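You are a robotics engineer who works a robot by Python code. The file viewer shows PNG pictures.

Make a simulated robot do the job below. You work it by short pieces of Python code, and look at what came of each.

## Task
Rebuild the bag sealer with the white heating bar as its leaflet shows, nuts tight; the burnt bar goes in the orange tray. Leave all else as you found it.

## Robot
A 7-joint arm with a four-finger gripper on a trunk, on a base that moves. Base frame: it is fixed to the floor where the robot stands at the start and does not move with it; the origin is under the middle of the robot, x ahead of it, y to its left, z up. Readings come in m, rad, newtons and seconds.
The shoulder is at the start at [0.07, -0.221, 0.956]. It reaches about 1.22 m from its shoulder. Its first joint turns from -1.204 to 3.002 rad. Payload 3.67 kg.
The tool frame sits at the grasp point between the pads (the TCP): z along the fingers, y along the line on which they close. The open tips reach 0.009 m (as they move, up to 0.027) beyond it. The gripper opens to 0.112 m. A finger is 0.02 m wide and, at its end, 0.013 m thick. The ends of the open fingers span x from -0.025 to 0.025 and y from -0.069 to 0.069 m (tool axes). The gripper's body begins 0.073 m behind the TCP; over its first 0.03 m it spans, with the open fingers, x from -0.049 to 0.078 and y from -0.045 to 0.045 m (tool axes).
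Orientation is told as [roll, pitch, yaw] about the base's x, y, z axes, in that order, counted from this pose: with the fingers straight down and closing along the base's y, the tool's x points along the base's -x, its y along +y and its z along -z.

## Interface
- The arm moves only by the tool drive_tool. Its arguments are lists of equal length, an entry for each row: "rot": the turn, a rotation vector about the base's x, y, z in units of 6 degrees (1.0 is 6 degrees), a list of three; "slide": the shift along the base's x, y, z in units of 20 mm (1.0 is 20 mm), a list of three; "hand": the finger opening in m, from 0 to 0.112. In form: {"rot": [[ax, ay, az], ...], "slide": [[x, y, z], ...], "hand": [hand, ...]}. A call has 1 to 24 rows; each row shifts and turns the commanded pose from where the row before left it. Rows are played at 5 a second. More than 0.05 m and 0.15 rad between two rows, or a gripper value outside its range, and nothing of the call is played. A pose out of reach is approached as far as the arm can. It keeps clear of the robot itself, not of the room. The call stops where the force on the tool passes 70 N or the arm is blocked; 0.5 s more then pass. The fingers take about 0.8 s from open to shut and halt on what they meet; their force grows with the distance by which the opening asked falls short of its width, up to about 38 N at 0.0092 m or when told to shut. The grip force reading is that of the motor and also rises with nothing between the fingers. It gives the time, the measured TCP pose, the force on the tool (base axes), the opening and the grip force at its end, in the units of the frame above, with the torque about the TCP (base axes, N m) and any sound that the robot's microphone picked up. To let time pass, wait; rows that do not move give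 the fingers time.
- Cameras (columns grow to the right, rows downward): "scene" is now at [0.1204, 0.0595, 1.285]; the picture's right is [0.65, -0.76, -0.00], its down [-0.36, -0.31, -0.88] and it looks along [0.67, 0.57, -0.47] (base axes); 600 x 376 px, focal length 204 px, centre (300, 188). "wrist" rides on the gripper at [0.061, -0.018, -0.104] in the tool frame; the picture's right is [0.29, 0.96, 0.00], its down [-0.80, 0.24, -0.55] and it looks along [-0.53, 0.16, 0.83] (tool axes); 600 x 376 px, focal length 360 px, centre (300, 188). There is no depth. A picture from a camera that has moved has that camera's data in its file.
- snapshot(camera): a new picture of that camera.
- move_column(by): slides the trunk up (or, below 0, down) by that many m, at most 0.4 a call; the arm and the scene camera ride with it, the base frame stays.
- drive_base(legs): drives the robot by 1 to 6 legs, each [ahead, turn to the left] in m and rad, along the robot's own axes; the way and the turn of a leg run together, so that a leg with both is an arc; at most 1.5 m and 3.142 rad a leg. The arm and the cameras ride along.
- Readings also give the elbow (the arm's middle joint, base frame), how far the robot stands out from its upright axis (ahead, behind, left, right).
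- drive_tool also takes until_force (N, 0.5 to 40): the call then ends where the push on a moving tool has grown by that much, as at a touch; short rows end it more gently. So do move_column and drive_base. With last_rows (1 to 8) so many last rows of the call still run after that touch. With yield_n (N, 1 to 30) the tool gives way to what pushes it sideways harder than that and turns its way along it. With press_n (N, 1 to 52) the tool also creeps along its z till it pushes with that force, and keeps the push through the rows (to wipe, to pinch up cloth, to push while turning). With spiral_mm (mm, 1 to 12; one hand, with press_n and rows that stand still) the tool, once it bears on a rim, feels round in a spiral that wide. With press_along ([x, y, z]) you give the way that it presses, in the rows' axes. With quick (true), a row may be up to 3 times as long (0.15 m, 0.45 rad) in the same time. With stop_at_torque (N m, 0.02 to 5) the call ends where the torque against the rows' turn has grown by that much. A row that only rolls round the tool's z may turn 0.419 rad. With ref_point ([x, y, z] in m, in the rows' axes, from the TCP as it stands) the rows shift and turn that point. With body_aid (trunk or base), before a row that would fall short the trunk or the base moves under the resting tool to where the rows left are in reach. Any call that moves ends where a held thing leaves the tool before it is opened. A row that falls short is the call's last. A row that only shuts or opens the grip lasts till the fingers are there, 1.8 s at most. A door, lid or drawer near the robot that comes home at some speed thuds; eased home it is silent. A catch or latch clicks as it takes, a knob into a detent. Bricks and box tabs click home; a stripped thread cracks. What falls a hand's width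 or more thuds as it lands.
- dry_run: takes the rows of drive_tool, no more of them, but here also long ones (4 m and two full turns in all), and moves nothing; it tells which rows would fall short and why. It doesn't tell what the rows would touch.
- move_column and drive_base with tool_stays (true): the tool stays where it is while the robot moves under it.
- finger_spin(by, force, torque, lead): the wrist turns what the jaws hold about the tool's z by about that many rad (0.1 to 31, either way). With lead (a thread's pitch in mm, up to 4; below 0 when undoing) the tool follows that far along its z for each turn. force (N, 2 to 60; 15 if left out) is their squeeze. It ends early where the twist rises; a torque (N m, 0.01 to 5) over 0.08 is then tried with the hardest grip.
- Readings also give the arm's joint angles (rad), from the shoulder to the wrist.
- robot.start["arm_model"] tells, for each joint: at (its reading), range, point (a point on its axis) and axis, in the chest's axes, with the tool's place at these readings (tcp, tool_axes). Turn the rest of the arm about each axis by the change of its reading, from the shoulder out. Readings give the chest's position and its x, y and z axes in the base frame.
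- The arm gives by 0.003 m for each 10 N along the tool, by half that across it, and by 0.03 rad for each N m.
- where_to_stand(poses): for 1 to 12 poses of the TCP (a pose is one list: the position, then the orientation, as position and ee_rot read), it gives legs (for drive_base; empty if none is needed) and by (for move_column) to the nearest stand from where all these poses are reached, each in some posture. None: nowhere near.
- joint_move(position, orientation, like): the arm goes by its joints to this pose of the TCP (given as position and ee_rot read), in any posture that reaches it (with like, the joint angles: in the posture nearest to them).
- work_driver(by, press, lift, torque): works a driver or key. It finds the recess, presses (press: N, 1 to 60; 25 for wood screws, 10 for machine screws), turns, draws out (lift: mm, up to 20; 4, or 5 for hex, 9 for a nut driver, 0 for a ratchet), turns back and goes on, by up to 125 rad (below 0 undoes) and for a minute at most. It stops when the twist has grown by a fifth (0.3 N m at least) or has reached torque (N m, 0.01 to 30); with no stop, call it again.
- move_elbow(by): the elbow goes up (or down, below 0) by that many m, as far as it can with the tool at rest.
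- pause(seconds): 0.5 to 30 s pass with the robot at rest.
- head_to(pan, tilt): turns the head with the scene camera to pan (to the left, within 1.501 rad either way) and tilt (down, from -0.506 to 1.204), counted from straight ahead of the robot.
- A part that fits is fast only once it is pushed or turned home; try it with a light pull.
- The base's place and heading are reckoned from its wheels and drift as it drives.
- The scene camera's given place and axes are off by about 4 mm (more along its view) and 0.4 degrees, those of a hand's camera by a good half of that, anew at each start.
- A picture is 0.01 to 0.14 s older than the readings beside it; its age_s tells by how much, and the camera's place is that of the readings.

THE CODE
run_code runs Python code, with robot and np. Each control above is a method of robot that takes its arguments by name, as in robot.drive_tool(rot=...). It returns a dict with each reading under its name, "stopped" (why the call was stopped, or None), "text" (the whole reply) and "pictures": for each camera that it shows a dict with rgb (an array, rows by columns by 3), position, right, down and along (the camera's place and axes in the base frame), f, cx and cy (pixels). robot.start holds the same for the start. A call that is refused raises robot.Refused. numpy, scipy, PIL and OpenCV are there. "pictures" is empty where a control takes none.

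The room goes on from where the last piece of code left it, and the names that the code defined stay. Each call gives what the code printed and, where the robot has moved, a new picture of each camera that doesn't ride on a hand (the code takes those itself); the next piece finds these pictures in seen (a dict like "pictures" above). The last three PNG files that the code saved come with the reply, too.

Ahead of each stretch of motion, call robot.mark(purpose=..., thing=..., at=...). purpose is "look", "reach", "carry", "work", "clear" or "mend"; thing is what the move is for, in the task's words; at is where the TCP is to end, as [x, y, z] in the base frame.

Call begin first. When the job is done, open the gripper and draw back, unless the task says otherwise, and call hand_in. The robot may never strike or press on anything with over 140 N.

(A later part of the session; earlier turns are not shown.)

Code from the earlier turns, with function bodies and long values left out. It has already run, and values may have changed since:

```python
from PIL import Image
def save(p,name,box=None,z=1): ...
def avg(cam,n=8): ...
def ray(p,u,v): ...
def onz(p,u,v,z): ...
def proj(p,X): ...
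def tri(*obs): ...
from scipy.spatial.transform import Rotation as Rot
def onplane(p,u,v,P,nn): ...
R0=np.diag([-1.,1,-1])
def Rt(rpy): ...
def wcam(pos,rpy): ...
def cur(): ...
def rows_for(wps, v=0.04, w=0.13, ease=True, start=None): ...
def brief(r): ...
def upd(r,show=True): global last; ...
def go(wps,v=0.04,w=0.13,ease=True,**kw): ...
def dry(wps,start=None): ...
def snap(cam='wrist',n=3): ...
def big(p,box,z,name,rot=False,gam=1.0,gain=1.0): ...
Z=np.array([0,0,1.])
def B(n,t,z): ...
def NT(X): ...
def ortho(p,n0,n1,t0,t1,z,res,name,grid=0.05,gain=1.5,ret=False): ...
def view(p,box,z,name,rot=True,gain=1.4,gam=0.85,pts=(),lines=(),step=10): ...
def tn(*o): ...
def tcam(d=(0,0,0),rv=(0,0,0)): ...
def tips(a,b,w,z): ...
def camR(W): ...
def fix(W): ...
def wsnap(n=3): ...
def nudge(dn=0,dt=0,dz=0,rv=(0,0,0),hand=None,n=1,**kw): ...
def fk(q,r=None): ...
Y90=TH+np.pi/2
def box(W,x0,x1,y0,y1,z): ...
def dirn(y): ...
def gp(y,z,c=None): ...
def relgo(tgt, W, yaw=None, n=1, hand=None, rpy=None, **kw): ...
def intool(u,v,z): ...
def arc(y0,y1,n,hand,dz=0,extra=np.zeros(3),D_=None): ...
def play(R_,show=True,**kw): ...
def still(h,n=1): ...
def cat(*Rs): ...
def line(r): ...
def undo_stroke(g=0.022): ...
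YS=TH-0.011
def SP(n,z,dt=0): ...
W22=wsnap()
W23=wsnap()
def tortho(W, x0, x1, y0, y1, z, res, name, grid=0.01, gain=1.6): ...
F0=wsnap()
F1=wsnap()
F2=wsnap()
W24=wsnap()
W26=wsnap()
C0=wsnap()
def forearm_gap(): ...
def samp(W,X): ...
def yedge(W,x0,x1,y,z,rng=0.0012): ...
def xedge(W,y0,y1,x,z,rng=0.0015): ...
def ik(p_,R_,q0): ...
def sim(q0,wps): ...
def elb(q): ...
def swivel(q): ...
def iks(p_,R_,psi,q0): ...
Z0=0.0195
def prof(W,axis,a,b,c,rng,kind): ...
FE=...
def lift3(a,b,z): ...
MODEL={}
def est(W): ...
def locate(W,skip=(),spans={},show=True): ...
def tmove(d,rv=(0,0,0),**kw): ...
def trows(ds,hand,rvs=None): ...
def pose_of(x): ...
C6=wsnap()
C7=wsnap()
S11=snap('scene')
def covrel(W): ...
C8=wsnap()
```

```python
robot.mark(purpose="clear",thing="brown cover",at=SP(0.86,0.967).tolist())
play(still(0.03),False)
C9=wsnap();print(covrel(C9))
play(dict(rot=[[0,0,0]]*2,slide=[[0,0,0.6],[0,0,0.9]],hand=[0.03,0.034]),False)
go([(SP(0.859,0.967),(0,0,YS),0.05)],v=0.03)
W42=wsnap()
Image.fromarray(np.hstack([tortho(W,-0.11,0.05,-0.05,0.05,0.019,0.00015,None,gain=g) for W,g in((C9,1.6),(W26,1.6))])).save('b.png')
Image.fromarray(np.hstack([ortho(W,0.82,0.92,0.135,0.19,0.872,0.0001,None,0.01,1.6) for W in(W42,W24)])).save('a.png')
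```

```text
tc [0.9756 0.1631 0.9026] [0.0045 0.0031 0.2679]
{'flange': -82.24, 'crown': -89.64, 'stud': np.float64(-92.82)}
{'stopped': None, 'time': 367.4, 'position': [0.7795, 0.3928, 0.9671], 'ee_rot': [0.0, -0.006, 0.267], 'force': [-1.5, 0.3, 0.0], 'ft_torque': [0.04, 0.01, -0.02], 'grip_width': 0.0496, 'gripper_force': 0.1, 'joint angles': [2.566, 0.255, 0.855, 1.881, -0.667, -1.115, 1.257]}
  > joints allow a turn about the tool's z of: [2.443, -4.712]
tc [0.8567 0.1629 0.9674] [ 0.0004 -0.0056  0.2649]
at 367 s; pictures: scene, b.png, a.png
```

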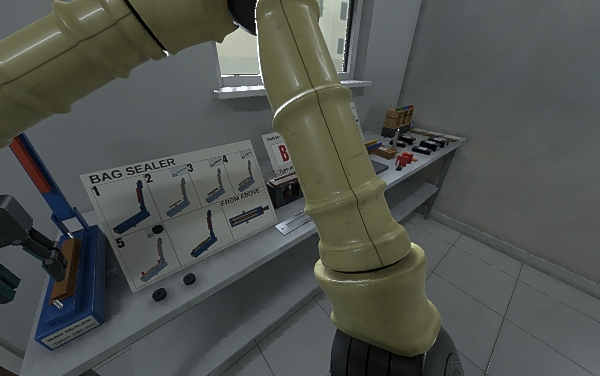

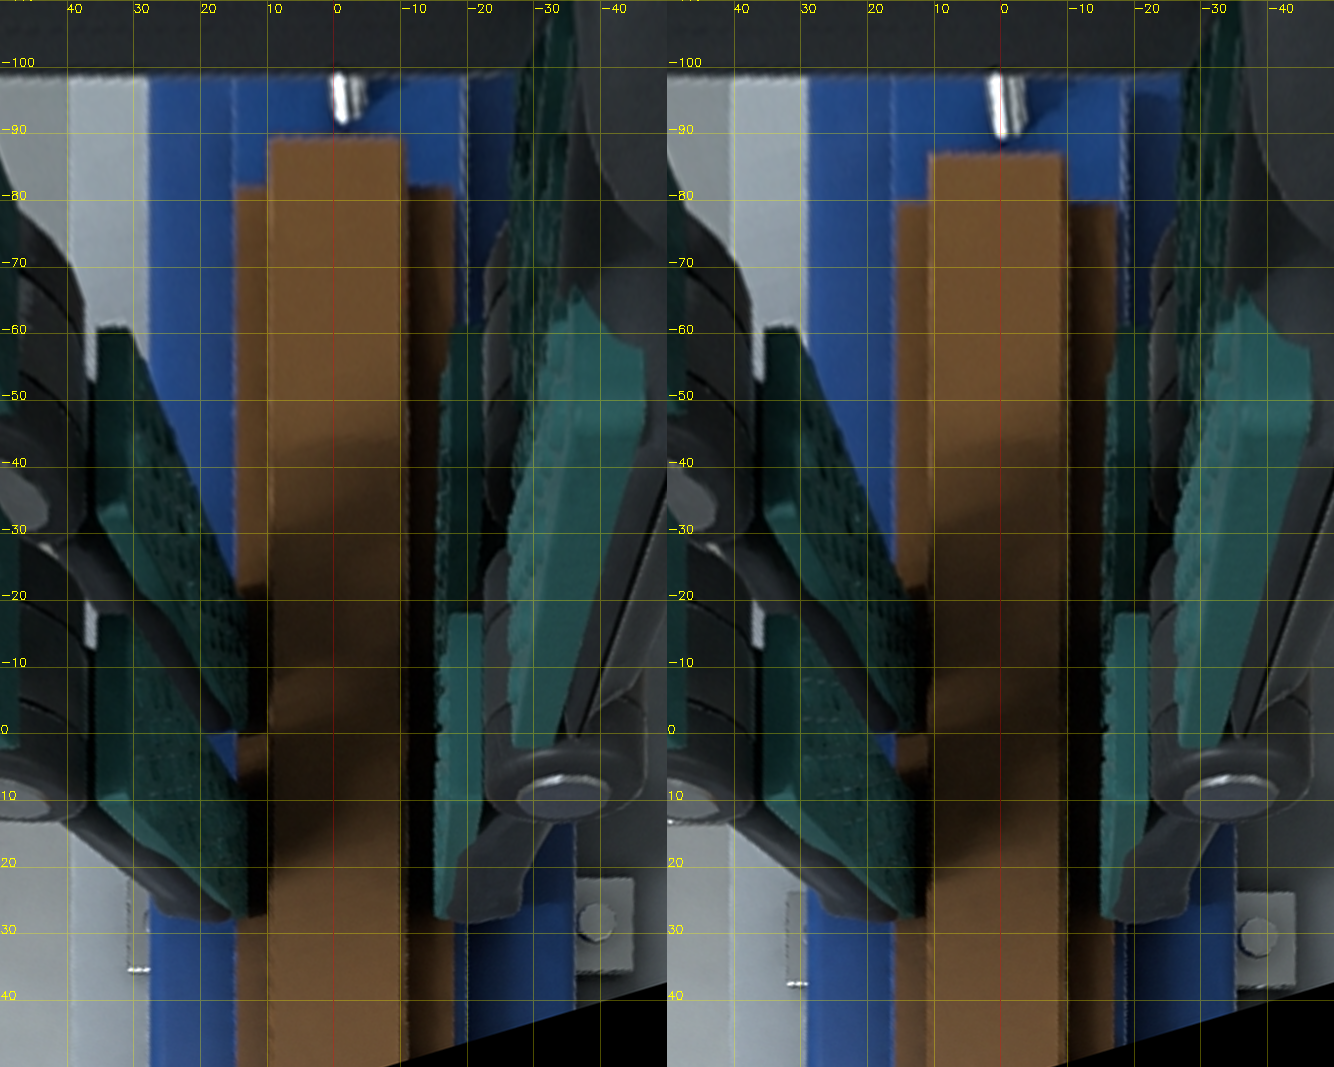

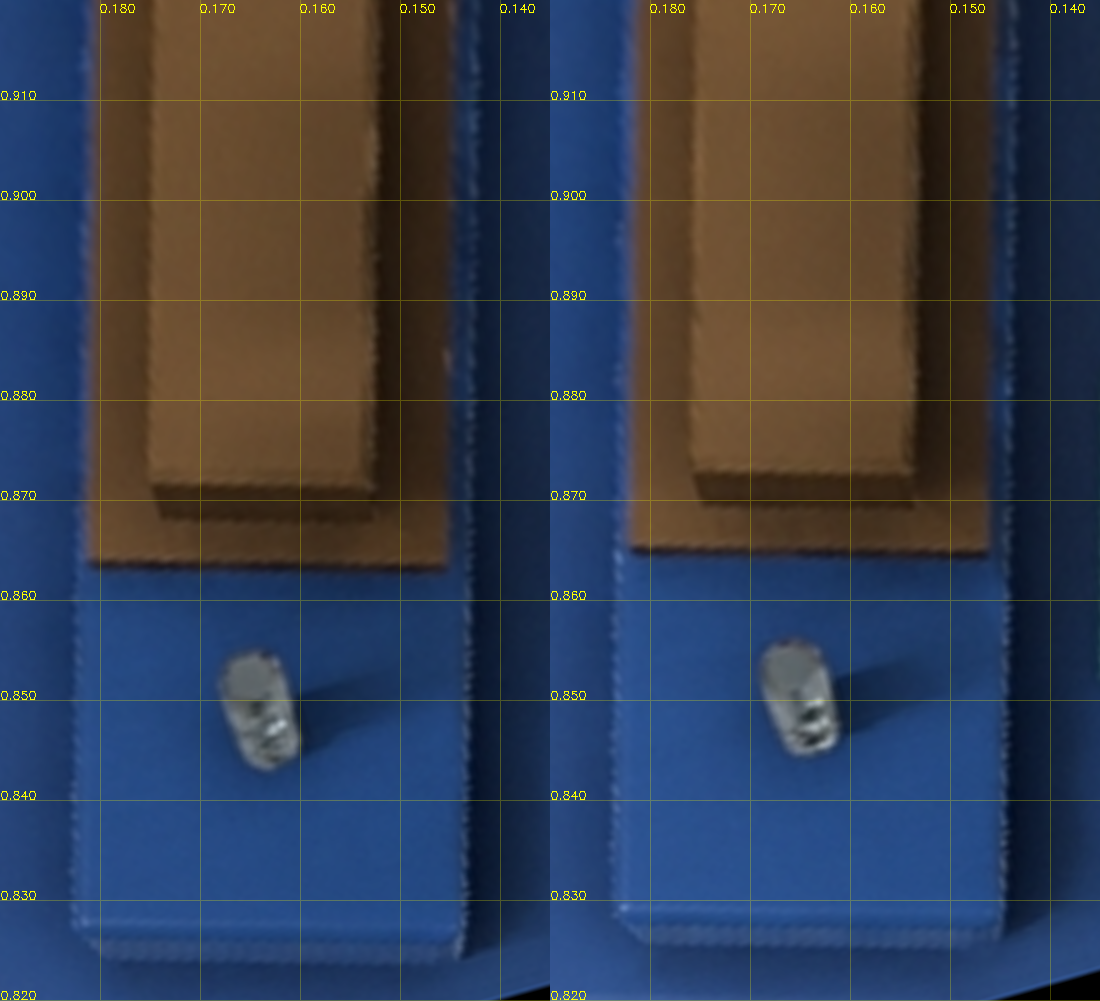

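```python
PF,RF=est(F2);yF=Rot.from_matrix(RF@R0.T).as_euler('xyz');print(NT(PF),yF)
robot.mark(purpose="reach",thing="clamp frame",at=PF.tolist())
wp=[(B(0.79,0.07,0.96),(0,0,YS+0.75),None),(B(0.79,-0.15,0.935),(0,0,Y90-0.1),0.066),(B(0.81,-0.41,0.885),(0,0,yF[2]),None),(PF+0.025*Z,None,None)]
dry(wp+[(PF,None,None)]);go(wp,w=0.14)
W43=wsnap()
h=0.0215+est(W43)[0][2]-PF[2]+0.001;print(h)
_=tortho(W43,-0.12,0.05,-0.05,0.05,h,0.00015,'b.png',gain=1.1)
```

```text
[ 0.8127 -0.4395  0.8275] [ 0.0005 -0.0023  1.852 ]
every row is in reach
{'stopped': None, 'time': 372.2, 'position': [0.9029, -0.1987, 0.8506], 'ee_rot': [0.003, -0.001, 1.856], 'force': [-0.2, -0.2, 0.5], 'ft_torque': [-0.01, 0.01, 0.02], 'grip_width': 0.0657, 'gripper_force': 0.1, 'joint angles': [2.546, 1.751, 0.962, 2.232, -1.466, -1.946, -0.815]}
  > joints allow a turn about the tool's z of: [3.665, -2.094]
tc [ 0.8151 -0.4386  0.8509] [0.0025 0.0022 1.8551]
0.045758683319440885
at 372 s; pictures: scene, b.png
```

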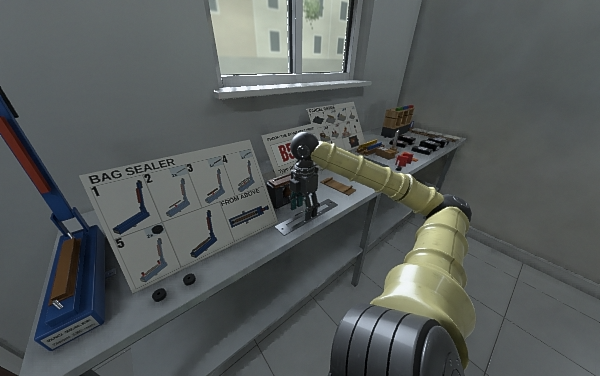

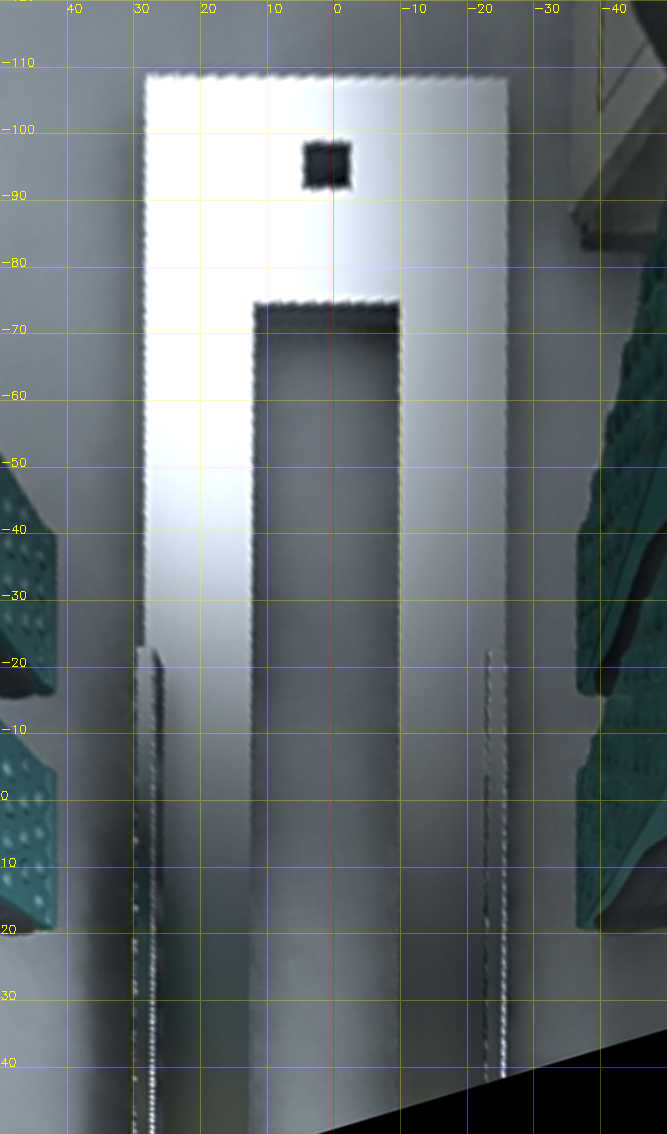

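```python
d=NT(W43['Rt']@[0.0005,0.001,0.0226])
nudge(*d,rv=(0,0,-0.003),n=6,hand=0.062,until_force=4)
W44=wsnap()
_=tortho(W44,-0.12,0.05,-0.05,0.05,0.0228,0.00015,'b.png',gain=1.1)
```

```text
{'stopped': None, 'time': 373.9, 'position': [0.902, -0.2, 0.8288], 'ee_rot': [0.003, -0.001, 1.856], 'force': [-0.6, 0.1, -0.3], 'ft_torque': [0.0, -0.01, 0.01], 'grip_width': 0.0615, 'gripper_force': 0.1, 'joint angles': [2.525, 1.773, 0.942, 2.243, -1.503, -1.922, -0.829]}
  > joints allow a turn about the tool's z of: [3.84, -2.094]
tc [ 0.8135 -0.4396  0.829 ] [ 0.0031 -0.0003  1.8565]
at 374 s; pictures: scene, b.png
```

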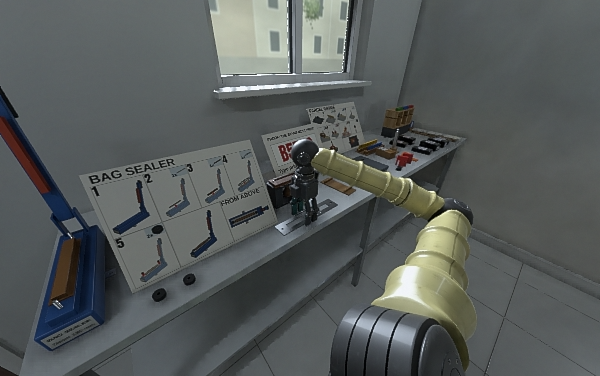

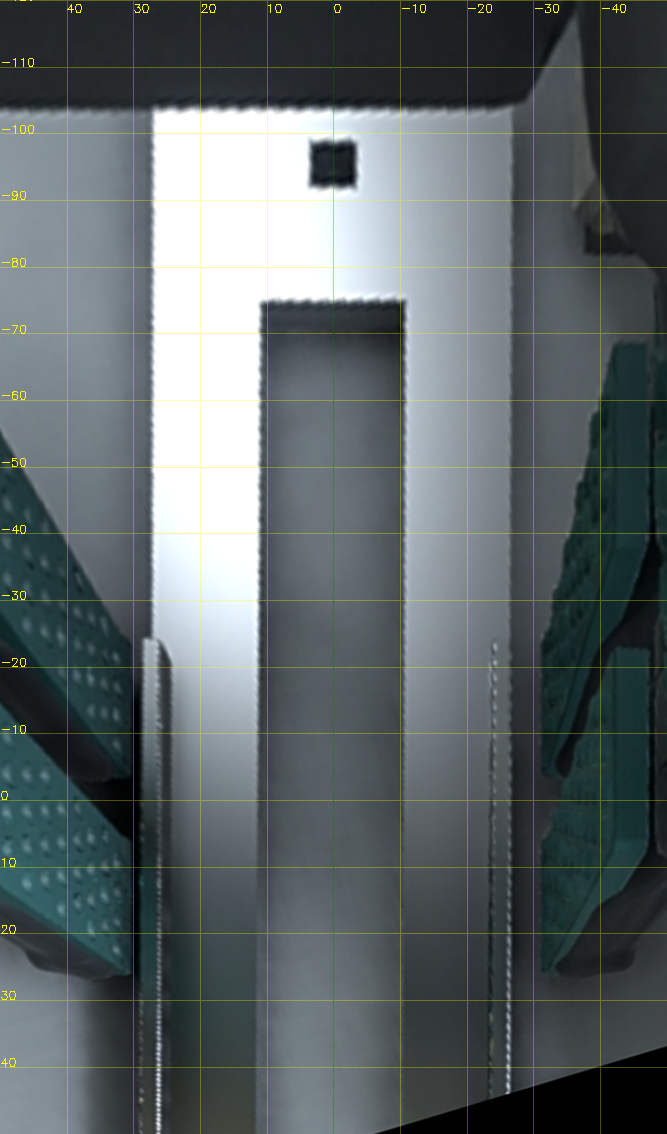

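```python
nudge(hand=0.0)
F4=wsnap()
robot.mark(purpose="carry",thing="clamp frame",at=SP(0.991,0.9).tolist())
nudge(0,0,0.03,n=3)
F5=wsnap()
ZF=0.0215
def frrel(W): return [float(xedge(W,-.002,.002,-0.0995,ZF,0.003)),float(xedge(W,-.002,.002,-0.092,ZF,0.003)),float(xedge(W,-.008,.008,-0.0755,ZF,0.0025))],[float(yedge(W,a,b,y,ZF)) for a,b,y in((-.098,-.07,.0265),(-.098,-.08,-.0275),(-.065,-.05,.0105),(-.065,-.05,-.011),(.03,.048,.0105),(.03,.045,-.011))]
for W in (F1,F2,F4,F5): print(frrel(W))
Image.fromarray(np.hstack([tortho(W,-0.11,0.05,-0.05,0.05,ZF,0.00015,None,gain=g) for W,g in((F5,1.1),(F1,1.6))])).save('b.png')
SK=('railLfar','railLnear')
xF0=locate(F0,skip=SK);locate(W23,skip=SK);locate(F1,skip=SK+('baseLfar','baseLnear','lugLfront'));locate(W22,skip=SK)
```

```text
{'stopped': None, 'time': 374.8, 'position': [0.9021, -0.1999, 0.8288], 'ee_rot': [0.005, -0.001, 1.856], 'force': [0.2, 0.3, 0.9], 'ft_torque': [0.1, 0.12, 0.02], 'grip_width': 0.054, 'gripper_force': 37.9, 'joint angles': [2.524, 1.773, 0.942, 2.243, -1.503, -1.922, -0.829]}
  > mean force: [-0.65, 0.03, 1.58]
  > joints allow a turn about the tool's z of: [3.84, -2.094]
tc [ 0.8136 -0.4396  0.829 ] [ 0.0037 -0.0002  1.857 ]
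{'stopped': None, 'time': 375.8, 'position': [0.9021, -0.2012, 0.8589], 'ee_rot': [0.001, -0.001, 1.856], 'force': [0.2, -0.2, -1.9], 'ft_torque': [0.02, -0.01, 0.03], 'grip_width': 0.054, 'gripper_force': 37.6, 'joint angles': [2.546, 1.747, 0.979, 2.229, -1.454, -1.958, -0.815]}
  > joints allow a turn about the tool's z of: [3.665, -2.094]
tc [ 0.8127 -0.4401  0.8594] [0.001  0.0005 1.8558]
([-100.1, -92.76, -75.99], [26.54, -27.37, 10.68, -11.4, 10.7, -11.37])
([-100.02, -93.0, -75.88], [26.76, -27.35, 10.59, -11.37, 10.79, -11.42])
([-101.94, -90.92, -74.06], [25.86, -27.41, 10.02, -11.57, 10.5, -11.35])
([-101.94, -90.84, -74.06], [25.86, -27.41, 9.99, -11.62, 9.62, -11.37])
read [-12.3   0.7   1.4   1.9   2.2  -3.1] seen [-11.91   0.15   0.4    1.03   2.94  -2.64] res [-0.02  0.04  0.09 -0.13 -0.01  0.02]
read [-11.6  -0.3   1.7   3.6   2.6  -3.2] seen [-11.51  -1.15   1.42   2.67   3.23  -2.57] res [-0.02  0.03  0.11 -0.11 -0.01  0.01]
read [-13.    1.5 -20.7   3.3   2.8  -1.7] seen [-12.23   4.08 -20.8    4.26   3.06  -1.18] res [-0.94  0.23  0.01]
read [-11.1   1.3 -36.1   5.7   3.   -3.5] seen [-10.67   0.67 -35.95   4.56   2.18  -8.14] res [ 0.08 -0.05  0.12 -0.19  0.15 -0.12]
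at 376 s; pictures: scene, b.png
```

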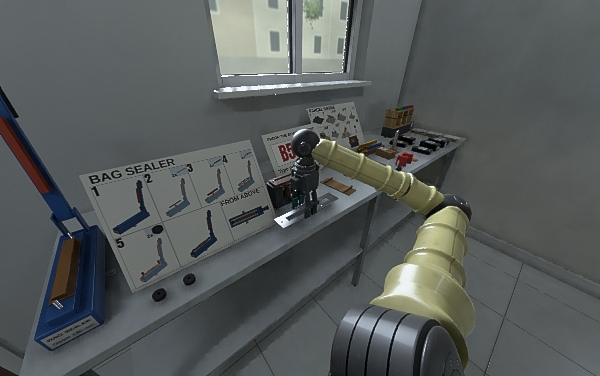

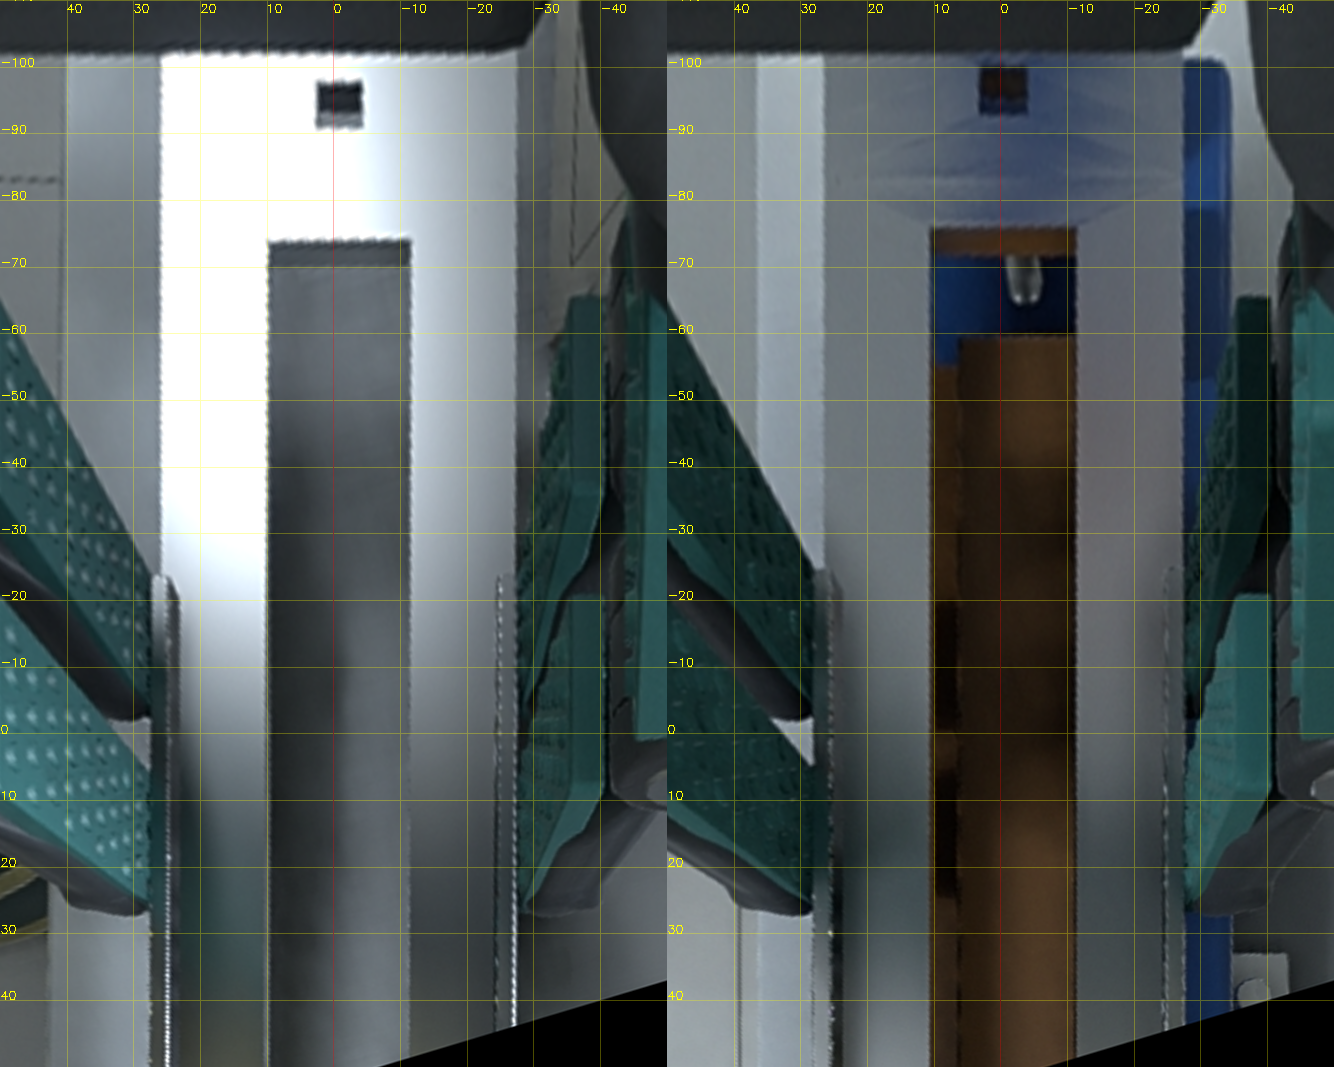

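```python
def addfeat(W,x,fs):
    for nm,ax,sp,c,z,k in fs:
        m=prof(W,ax,*sp,c,0.0012,k);mid=np.mean(sp);zt=z-x[2]
        Q=lift3(mid,m,zt) if ax=='y' else lift3(m,mid,zt)
        MODEL[nm]=x[:3]+Rot.from_rotvec(x[3:]).apply(Q);print(nm,round(m*1000,2),MODEL[nm])
        FE[:]=[f for f in FE if f[0]!=nm]+[(nm,ax,sp,c,z,k)]
Image.fromarray(np.hstack([tortho(W,-0.11,0.05,-0.05,0.05,Z0,0.00015,None,gain=g) for W,g in((F0,1.6),(F1,1.6))])).save('c.png')
xt=xF0+np.array([0,0.0002,-0.0016,0,0,0]);Pt,Rtg=pose_of(xt);print(NT(Pt))
wp=[(B(0.80,-0.38,0.90),None,None),(B(0.79,-0.15,0.94),(0,0,Y90-0.1),None),(B(0.79,0.07,0.962),(0,0,YS+0.75),None),(B(0.86,0.16,0.962),(0,0,YS+0.1),None),(SP(0.975,0.955),Rtg,None),(Pt+0.024*Z,None,None)]
go(wp,v=[0.03,0.035,0.035,0.035,0.035,0.012],w=0.13)
F6=wsnap()
Image.fromarray(np.hstack([tortho(W,-0.11,0.05,-0.05,0.05,Z0,0.00015,None,gain=g) for W,g in((F6,1.6),(F1,1.6))])).save('b.png')
S11=snap('scene');_=view(S11,(10,200,150,370),6,'a.png',False,step=20)
print(frrel(F6))
```

```text
[0.9898 0.1616 0.9013]
{'stopped': None, 'time': 381.1, 'position': [0.8389, 0.4089, 0.9551], 'ee_rot': [0.001, -0.001, 0.312], 'force': [0.4, 0.5, -1.3], 'ft_torque': [0.03, -0.04, 0.0], 'grip_width': 0.054, 'gripper_force': 38.0, 'joint angles': [2.423, 0.302, 0.92, 1.765, -0.785, -1.206, 1.206]}
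  > joints allow a turn about the tool's z of: [2.443, -4.538]
{'stopped': None, 'time': 382.5, 'position': [0.9079, 0.4293, 0.9236], 'ee_rot': [0.0, 0.001, 0.265], 'force': [0.2, 0.0, -1.7], 'ft_torque': [0.03, -0.03, 0.05], 'grip_width': 0.054, 'gripper_force': 37.4, 'joint angles': [2.334, 0.274, 0.873, 1.625, -0.805, -1.206, 1.157]}
  > joints allow a turn about the tool's z of: [2.443, -4.363]
tc [0.9904 0.164  0.9237] [0.0031 0.002  0.2638]
([-97.94, -90.8, -74.17], [25.69, -27.43, 10.15, -11.57, 10.41, -11.4])
at 383 s; pictures: scene, c.png, b.png, a.png
```

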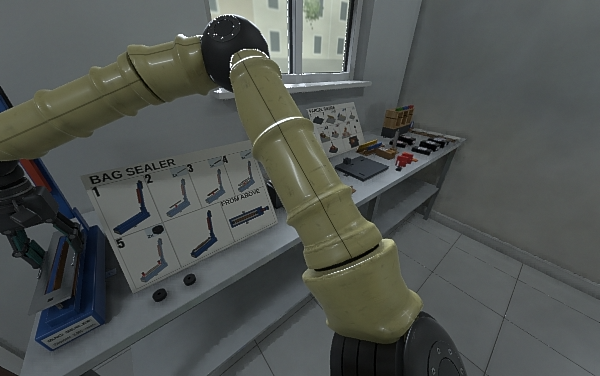

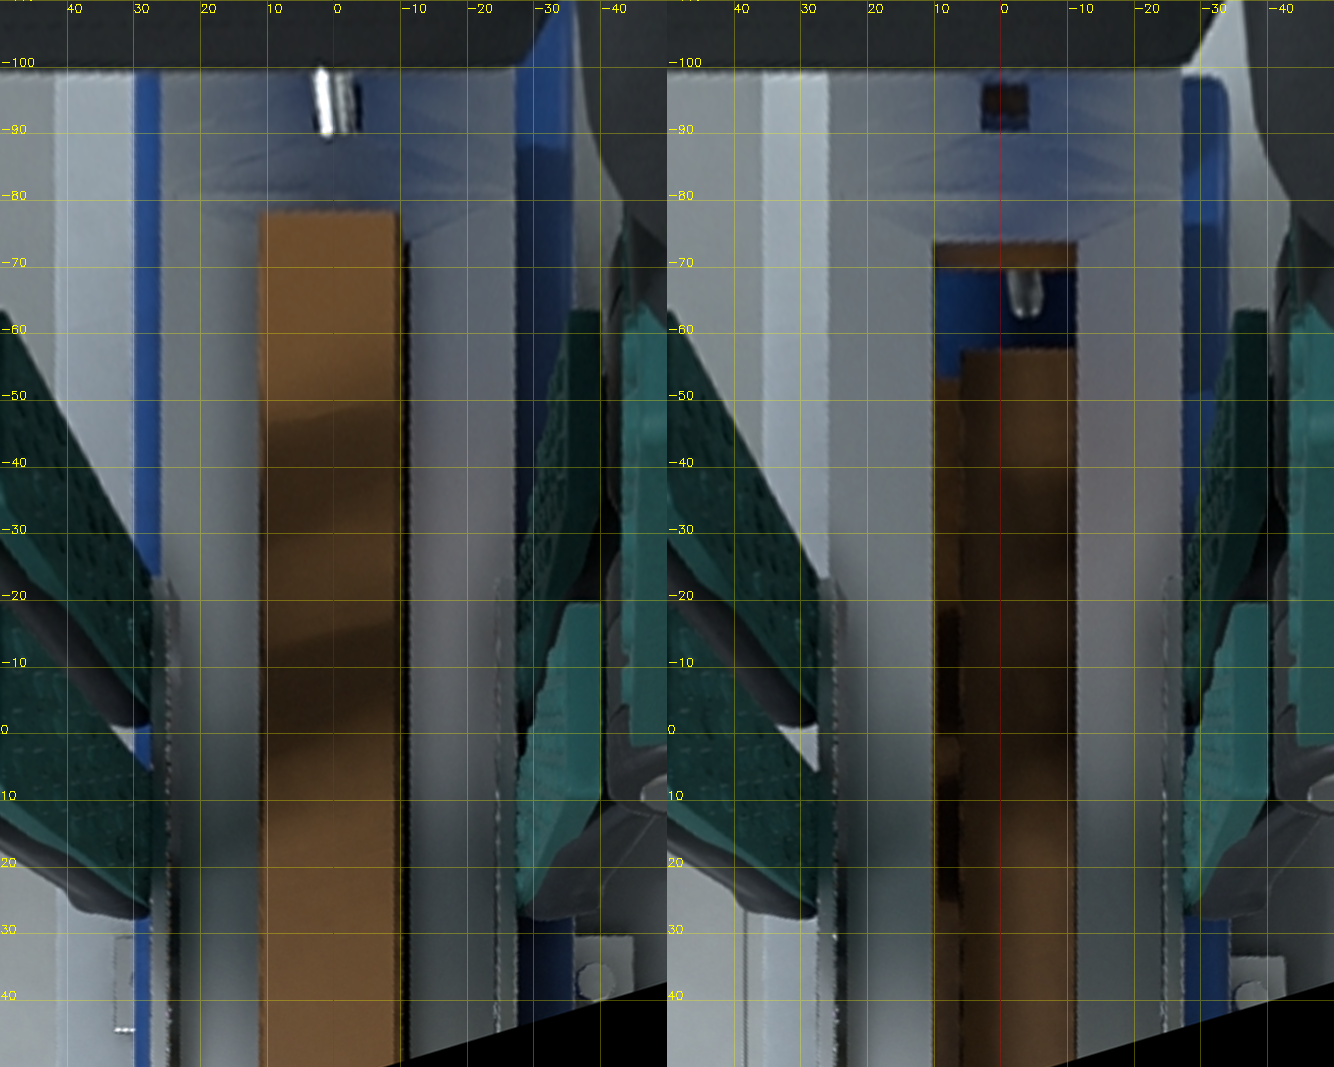

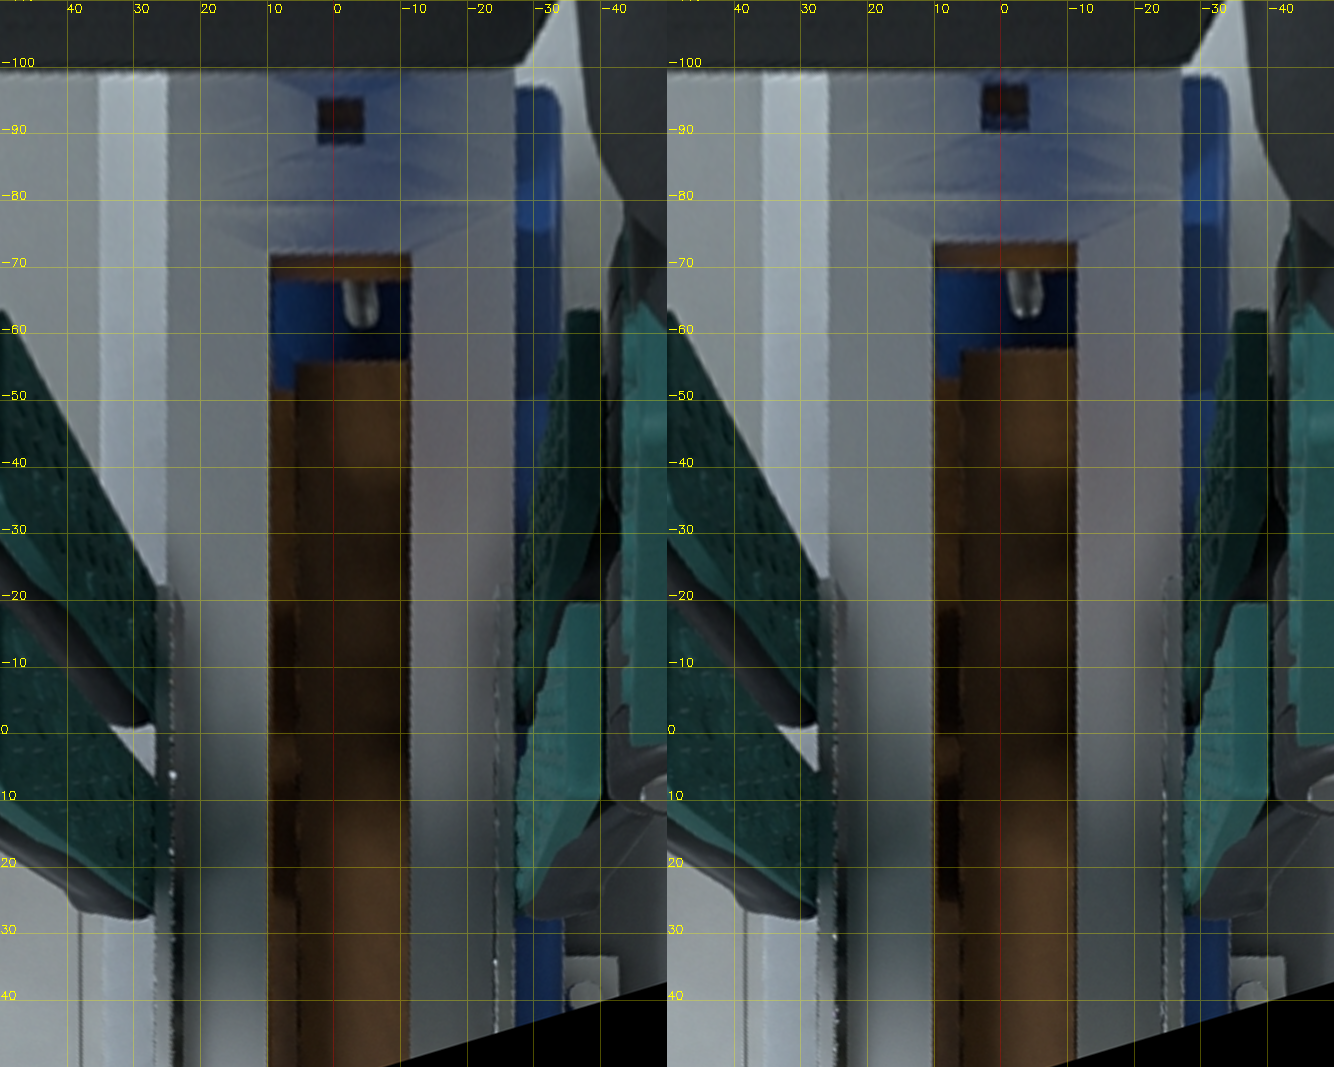

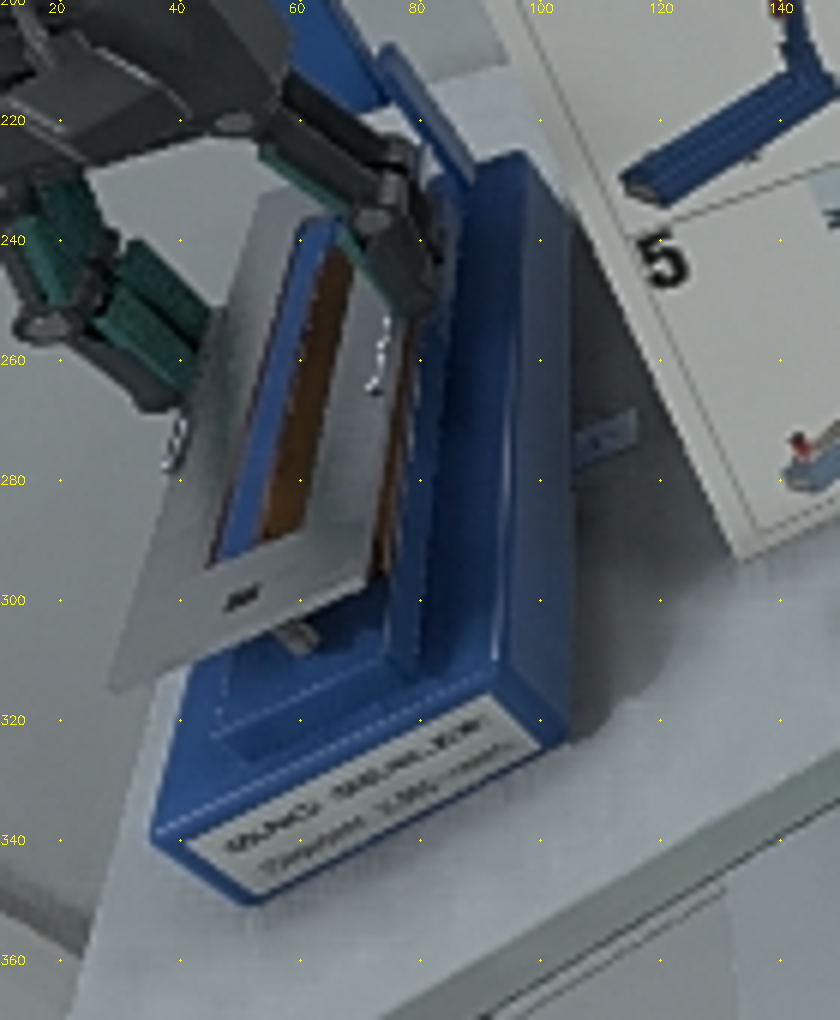

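```python
addfeat(F0,xF0,[('tabFar','y',(-0.097,-0.06),0.042,0.0985,'-'),('tabNear','y',(0.03,0.048),0.042,0.0985,'+'),('bRfar','y',(-0.088,-0.068),-0.0362,0.052,'-')])
SK2=SK+('baseLfar','baseLnear','lugLfront')
xF1=locate(F1,skip=SK2+('lugR',));x=locate(F6,skip=SK2+('lugR',))
for W in (F1,F6): print([round(prof(W,*a)*1000,2) for a in [('y',-0.097,-0.06,0.0355,0.0012,'-'),('y',0.03,0.048,0.0355,0.0012,'+'),('y',-0.088,-0.068,-0.0345,0.0012,'-'),('y',0.035,0.039,-0.0345,0.0012,'-'),('y',0.034,0.038,-0.0428,0.001,'+'),('x',-0.041,-0.036,0.0335,0.0012,'+'),('x',-0.032,-0.028,-0.098,0.002,'-'),('x',-0.008,0.003,-0.057,0.002,'+'),('y',-0.067,-0.064,-0.0012,0.0012,'-'),('y',-0.067,-0.064,-0.0065,0.0012,'+')]])
print(xt*1000)
```

```text
tabFar 41.82 [-0.1798  0.0794  0.0991]
tabNear 40.94 [0.0134 0.0775 0.0985]
bRfar -35.85 [-0.1264 -0.0407  0.0523]
read [-13.    1.5 -20.7   3.3   2.8  -1.7] seen [-12.13   1.4  -20.9    3.12   3.03  -3.17] res [-0.02  0.01  0.01 -0.    0.02]
read [-12.8   2.7 -23.6   0.6   4.   -0.3] seen [-11.94   1.85 -23.4    0.8    4.99   0.25] res [-0.02  0.01 -0.03  0.02  0.01]
[np.float64(35.7), np.float64(34.99), np.float64(-34.3), np.float64(-34.13), np.float64(-42.68), np.float64(33.41), np.float64(-98.7), np.float64(-57.8), np.float64(-1.37), np.float64(-6.28)]
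[np.float64(35.19), np.float64(34.31), np.float64(-34.17), np.float64(-34.26), np.float64(-42.72), np.float64(33.35), np.float64(-97.12), np.float64(-55.98), np.float64(-1.53), np.float64(-6.56)]
[-11.9064   0.3538  -1.1963   1.0266   2.9384  -2.6364]
at 383 s; pictures: none, as the robot has not moved
```

```python
tmove([0,-0.0009,0.0025],[0,0,-0.003],n=1)
F7=wsnap();x=locate(F7,skip=SK2+('lugR',))
print([round(prof(F7,*a)*1000,2) for a in [('y',-0.097,-0.06,0.0362,0.0015,'-'),('y',0.03,0.048,0.0358,0.0015,'+'),('y',-0.088,-0.068,-0.034,0.0012,'-'),('y',0.035,0.039,-0.034,0.0012,'-'),('y',-0.0675,-0.065,-0.0008,0.0012,'-'),('y',-0.0675,-0.065,-0.0058,0.0012,'+')]])
```

```text
{'stopped': None, 'time': 383.0, 'position': [0.911, 0.4269, 0.9201], 'ee_rot': [0.002, 0.001, 0.265], 'force': [0.0, 0.4, -1.4], 'ft_torque': [0.02, 0.01, 0.01], 'grip_width': 0.054, 'gripper_force': 37.6, 'joint angles': [2.332, 0.278, 0.869, 1.628, -0.806, -1.201, 1.155]}
  > joints allow a turn about the tool's z of: [2.443, -4.363]
tc [0.9912 0.1597 0.9206] [0.0017 0.0006 0.2641]
read [-14.4  -1.1 -20.3   0.2   3.3  -0.5] seen [-13.18  -1.17 -20.82  -0.12   3.73  -0.04] res [-0.01  0.01 -0.    0.02 -0.01]
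[np.float64(37.24), np.float64(36.09), np.float64(-32.81), np.float64(-32.81), np.float64(-1.99), np.float64(-4.61)]
at 383 s; pictures: scene
```

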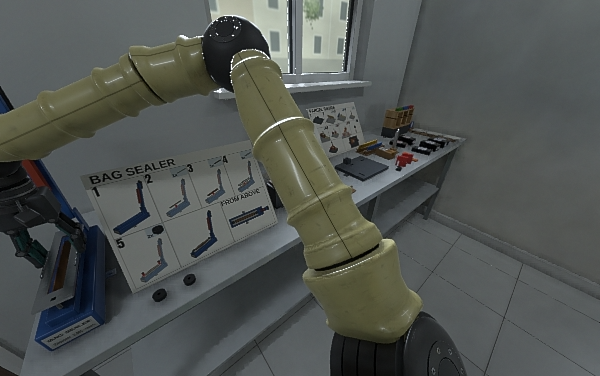

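```python
tmove([0.0009,0.0014,0.0003])
F8=wsnap();x=locate(F8,skip=SK2+('lugR',))
Image.fromarray(np.hstack([tortho(W,-0.11,0.05,-0.05,0.05,Z0,0.00015,None,gain=g) for W,g in((F8,1.6),(F1,1.6))])).save('b.png')
```

```text
{'stopped': None, 'time': 383.5, 'position': [0.9086, 0.4291, 0.9207], 'ee_rot': [0.0, 0.001, 0.265], 'force': [0.1, 0.2, -0.9], 'ft_torque': [0.02, 0.0, -0.02], 'grip_width': 0.054, 'gripper_force': 37.9, 'joint angles': [2.332, 0.274, 0.869, 1.627, -0.806, -1.201, 1.157]}
  > joints allow a turn about the tool's z of: [2.443, -4.363]
tc [0.9919 0.1649 0.9198] [0.0003 0.001  0.2642]
read [-13.8   2.9 -20.2   1.9   3.5  -0.5] seen [-12.31   1.46 -20.32   2.06   3.55   0.52] res [ 0.01  0.02  0.01 -0.   -0.03]
at 384 s; pictures: scene, b.png
```

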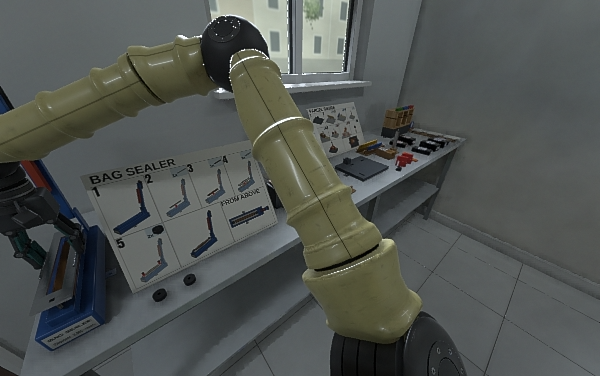

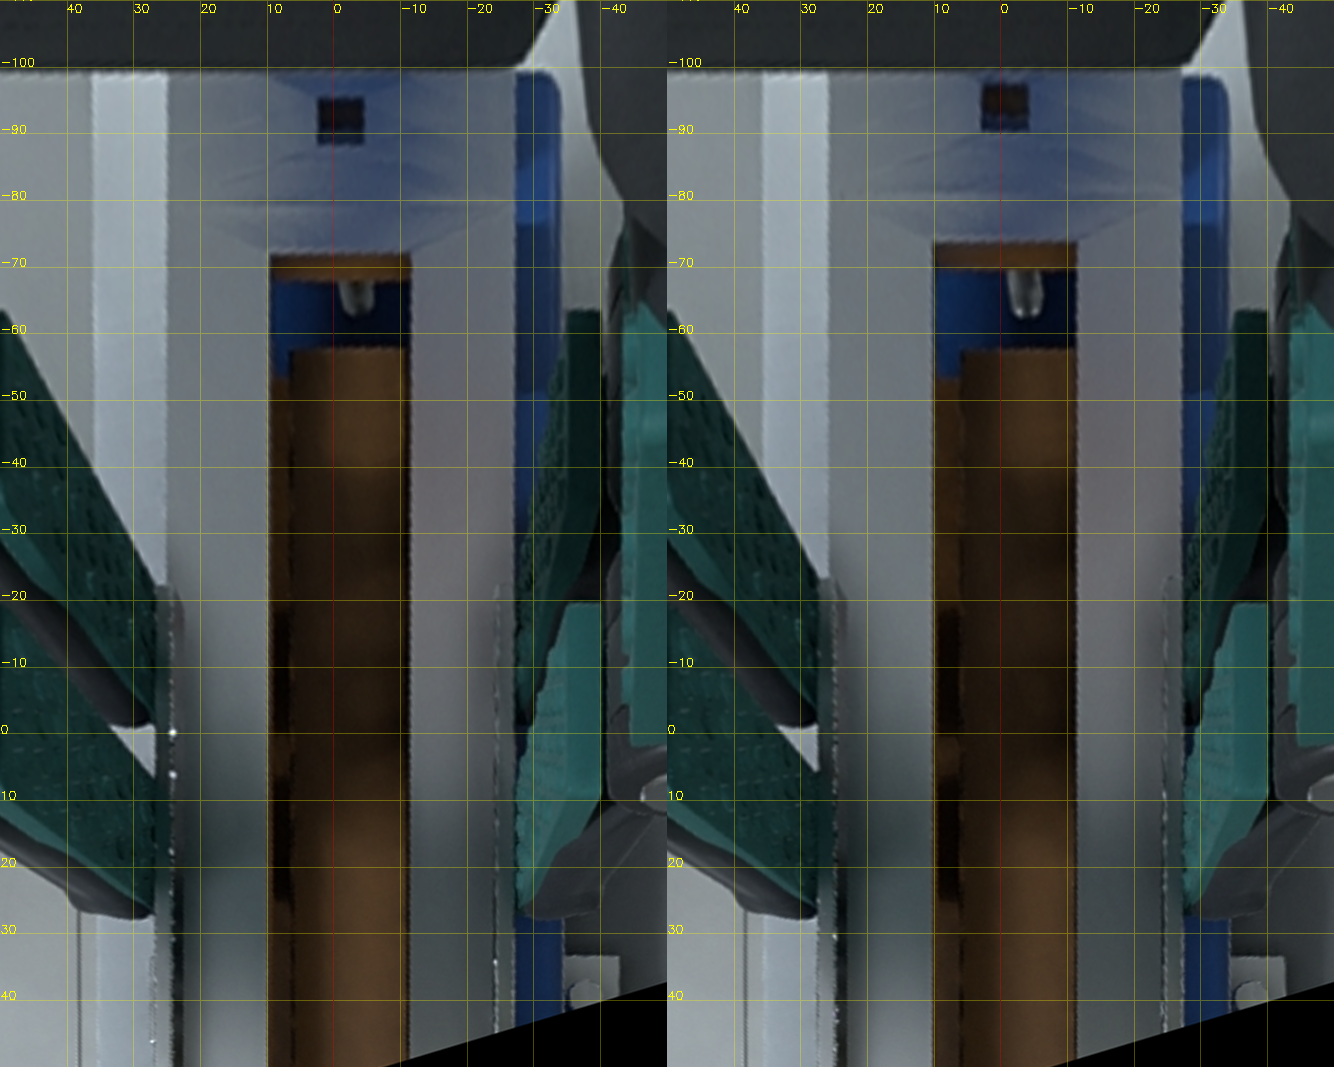

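```python
r=play(trows([[0,0,0.0012]]*3+[[0.00003,-0.00005,0.0016]]*12,0.0),until_force=6)
F9=wsnap();x=locate(F9,skip=SK2+('lugR',))
Image.fromarray(np.hstack([tortho(W,-0.11,0.05,-0.05,0.05,Z0,0.00015,None,gain=g) for W,g in((F9,1.6),(F0,1.6))])).save('b.png')
S11=snap('scene');_=view(S11,(10,200,150,370),6,'a.png',False,step=20)
```

```text
{'stopped': "stopped in row 15: the force on the tool changed by as much as was asked; the commanded pose now lies on the row's line, as far along as the tool got", 'time': 387.3, 'position': [0.9079, 0.4272, 0.9013], 'ee_rot': [0.002, 0.0, 0.267], 'force': [-0.2, 0.1, 0.4], 'ft_torque': [0.11, -0.17, 0.04], 'grip_width': 0.054, 'gripper_force': 37.6, 'joint angles': [2.316, 0.276, 0.86, 1.646, -0.826, -1.171, 1.168]}
  > joints allow a turn about the tool's z of: [2.443, -4.363]
  > stopped in row 15: the force on the tool changed by as much as was asked; the commanded pose now lies on the row's line, as far along as the tool got
tc [0.9899 0.1612 0.9015] [ 0.0027 -0.0008  0.2666]
read [-12.2   0.2  -1.3  -0.3   2.1  -2.7] seen [-11.61  -0.01  -1.74  -0.52   2.66  -2.93] res [-0.02  0.01 -0.01  0.02  0.01]
at 387 s; pictures: scene, b.png, a.png
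```

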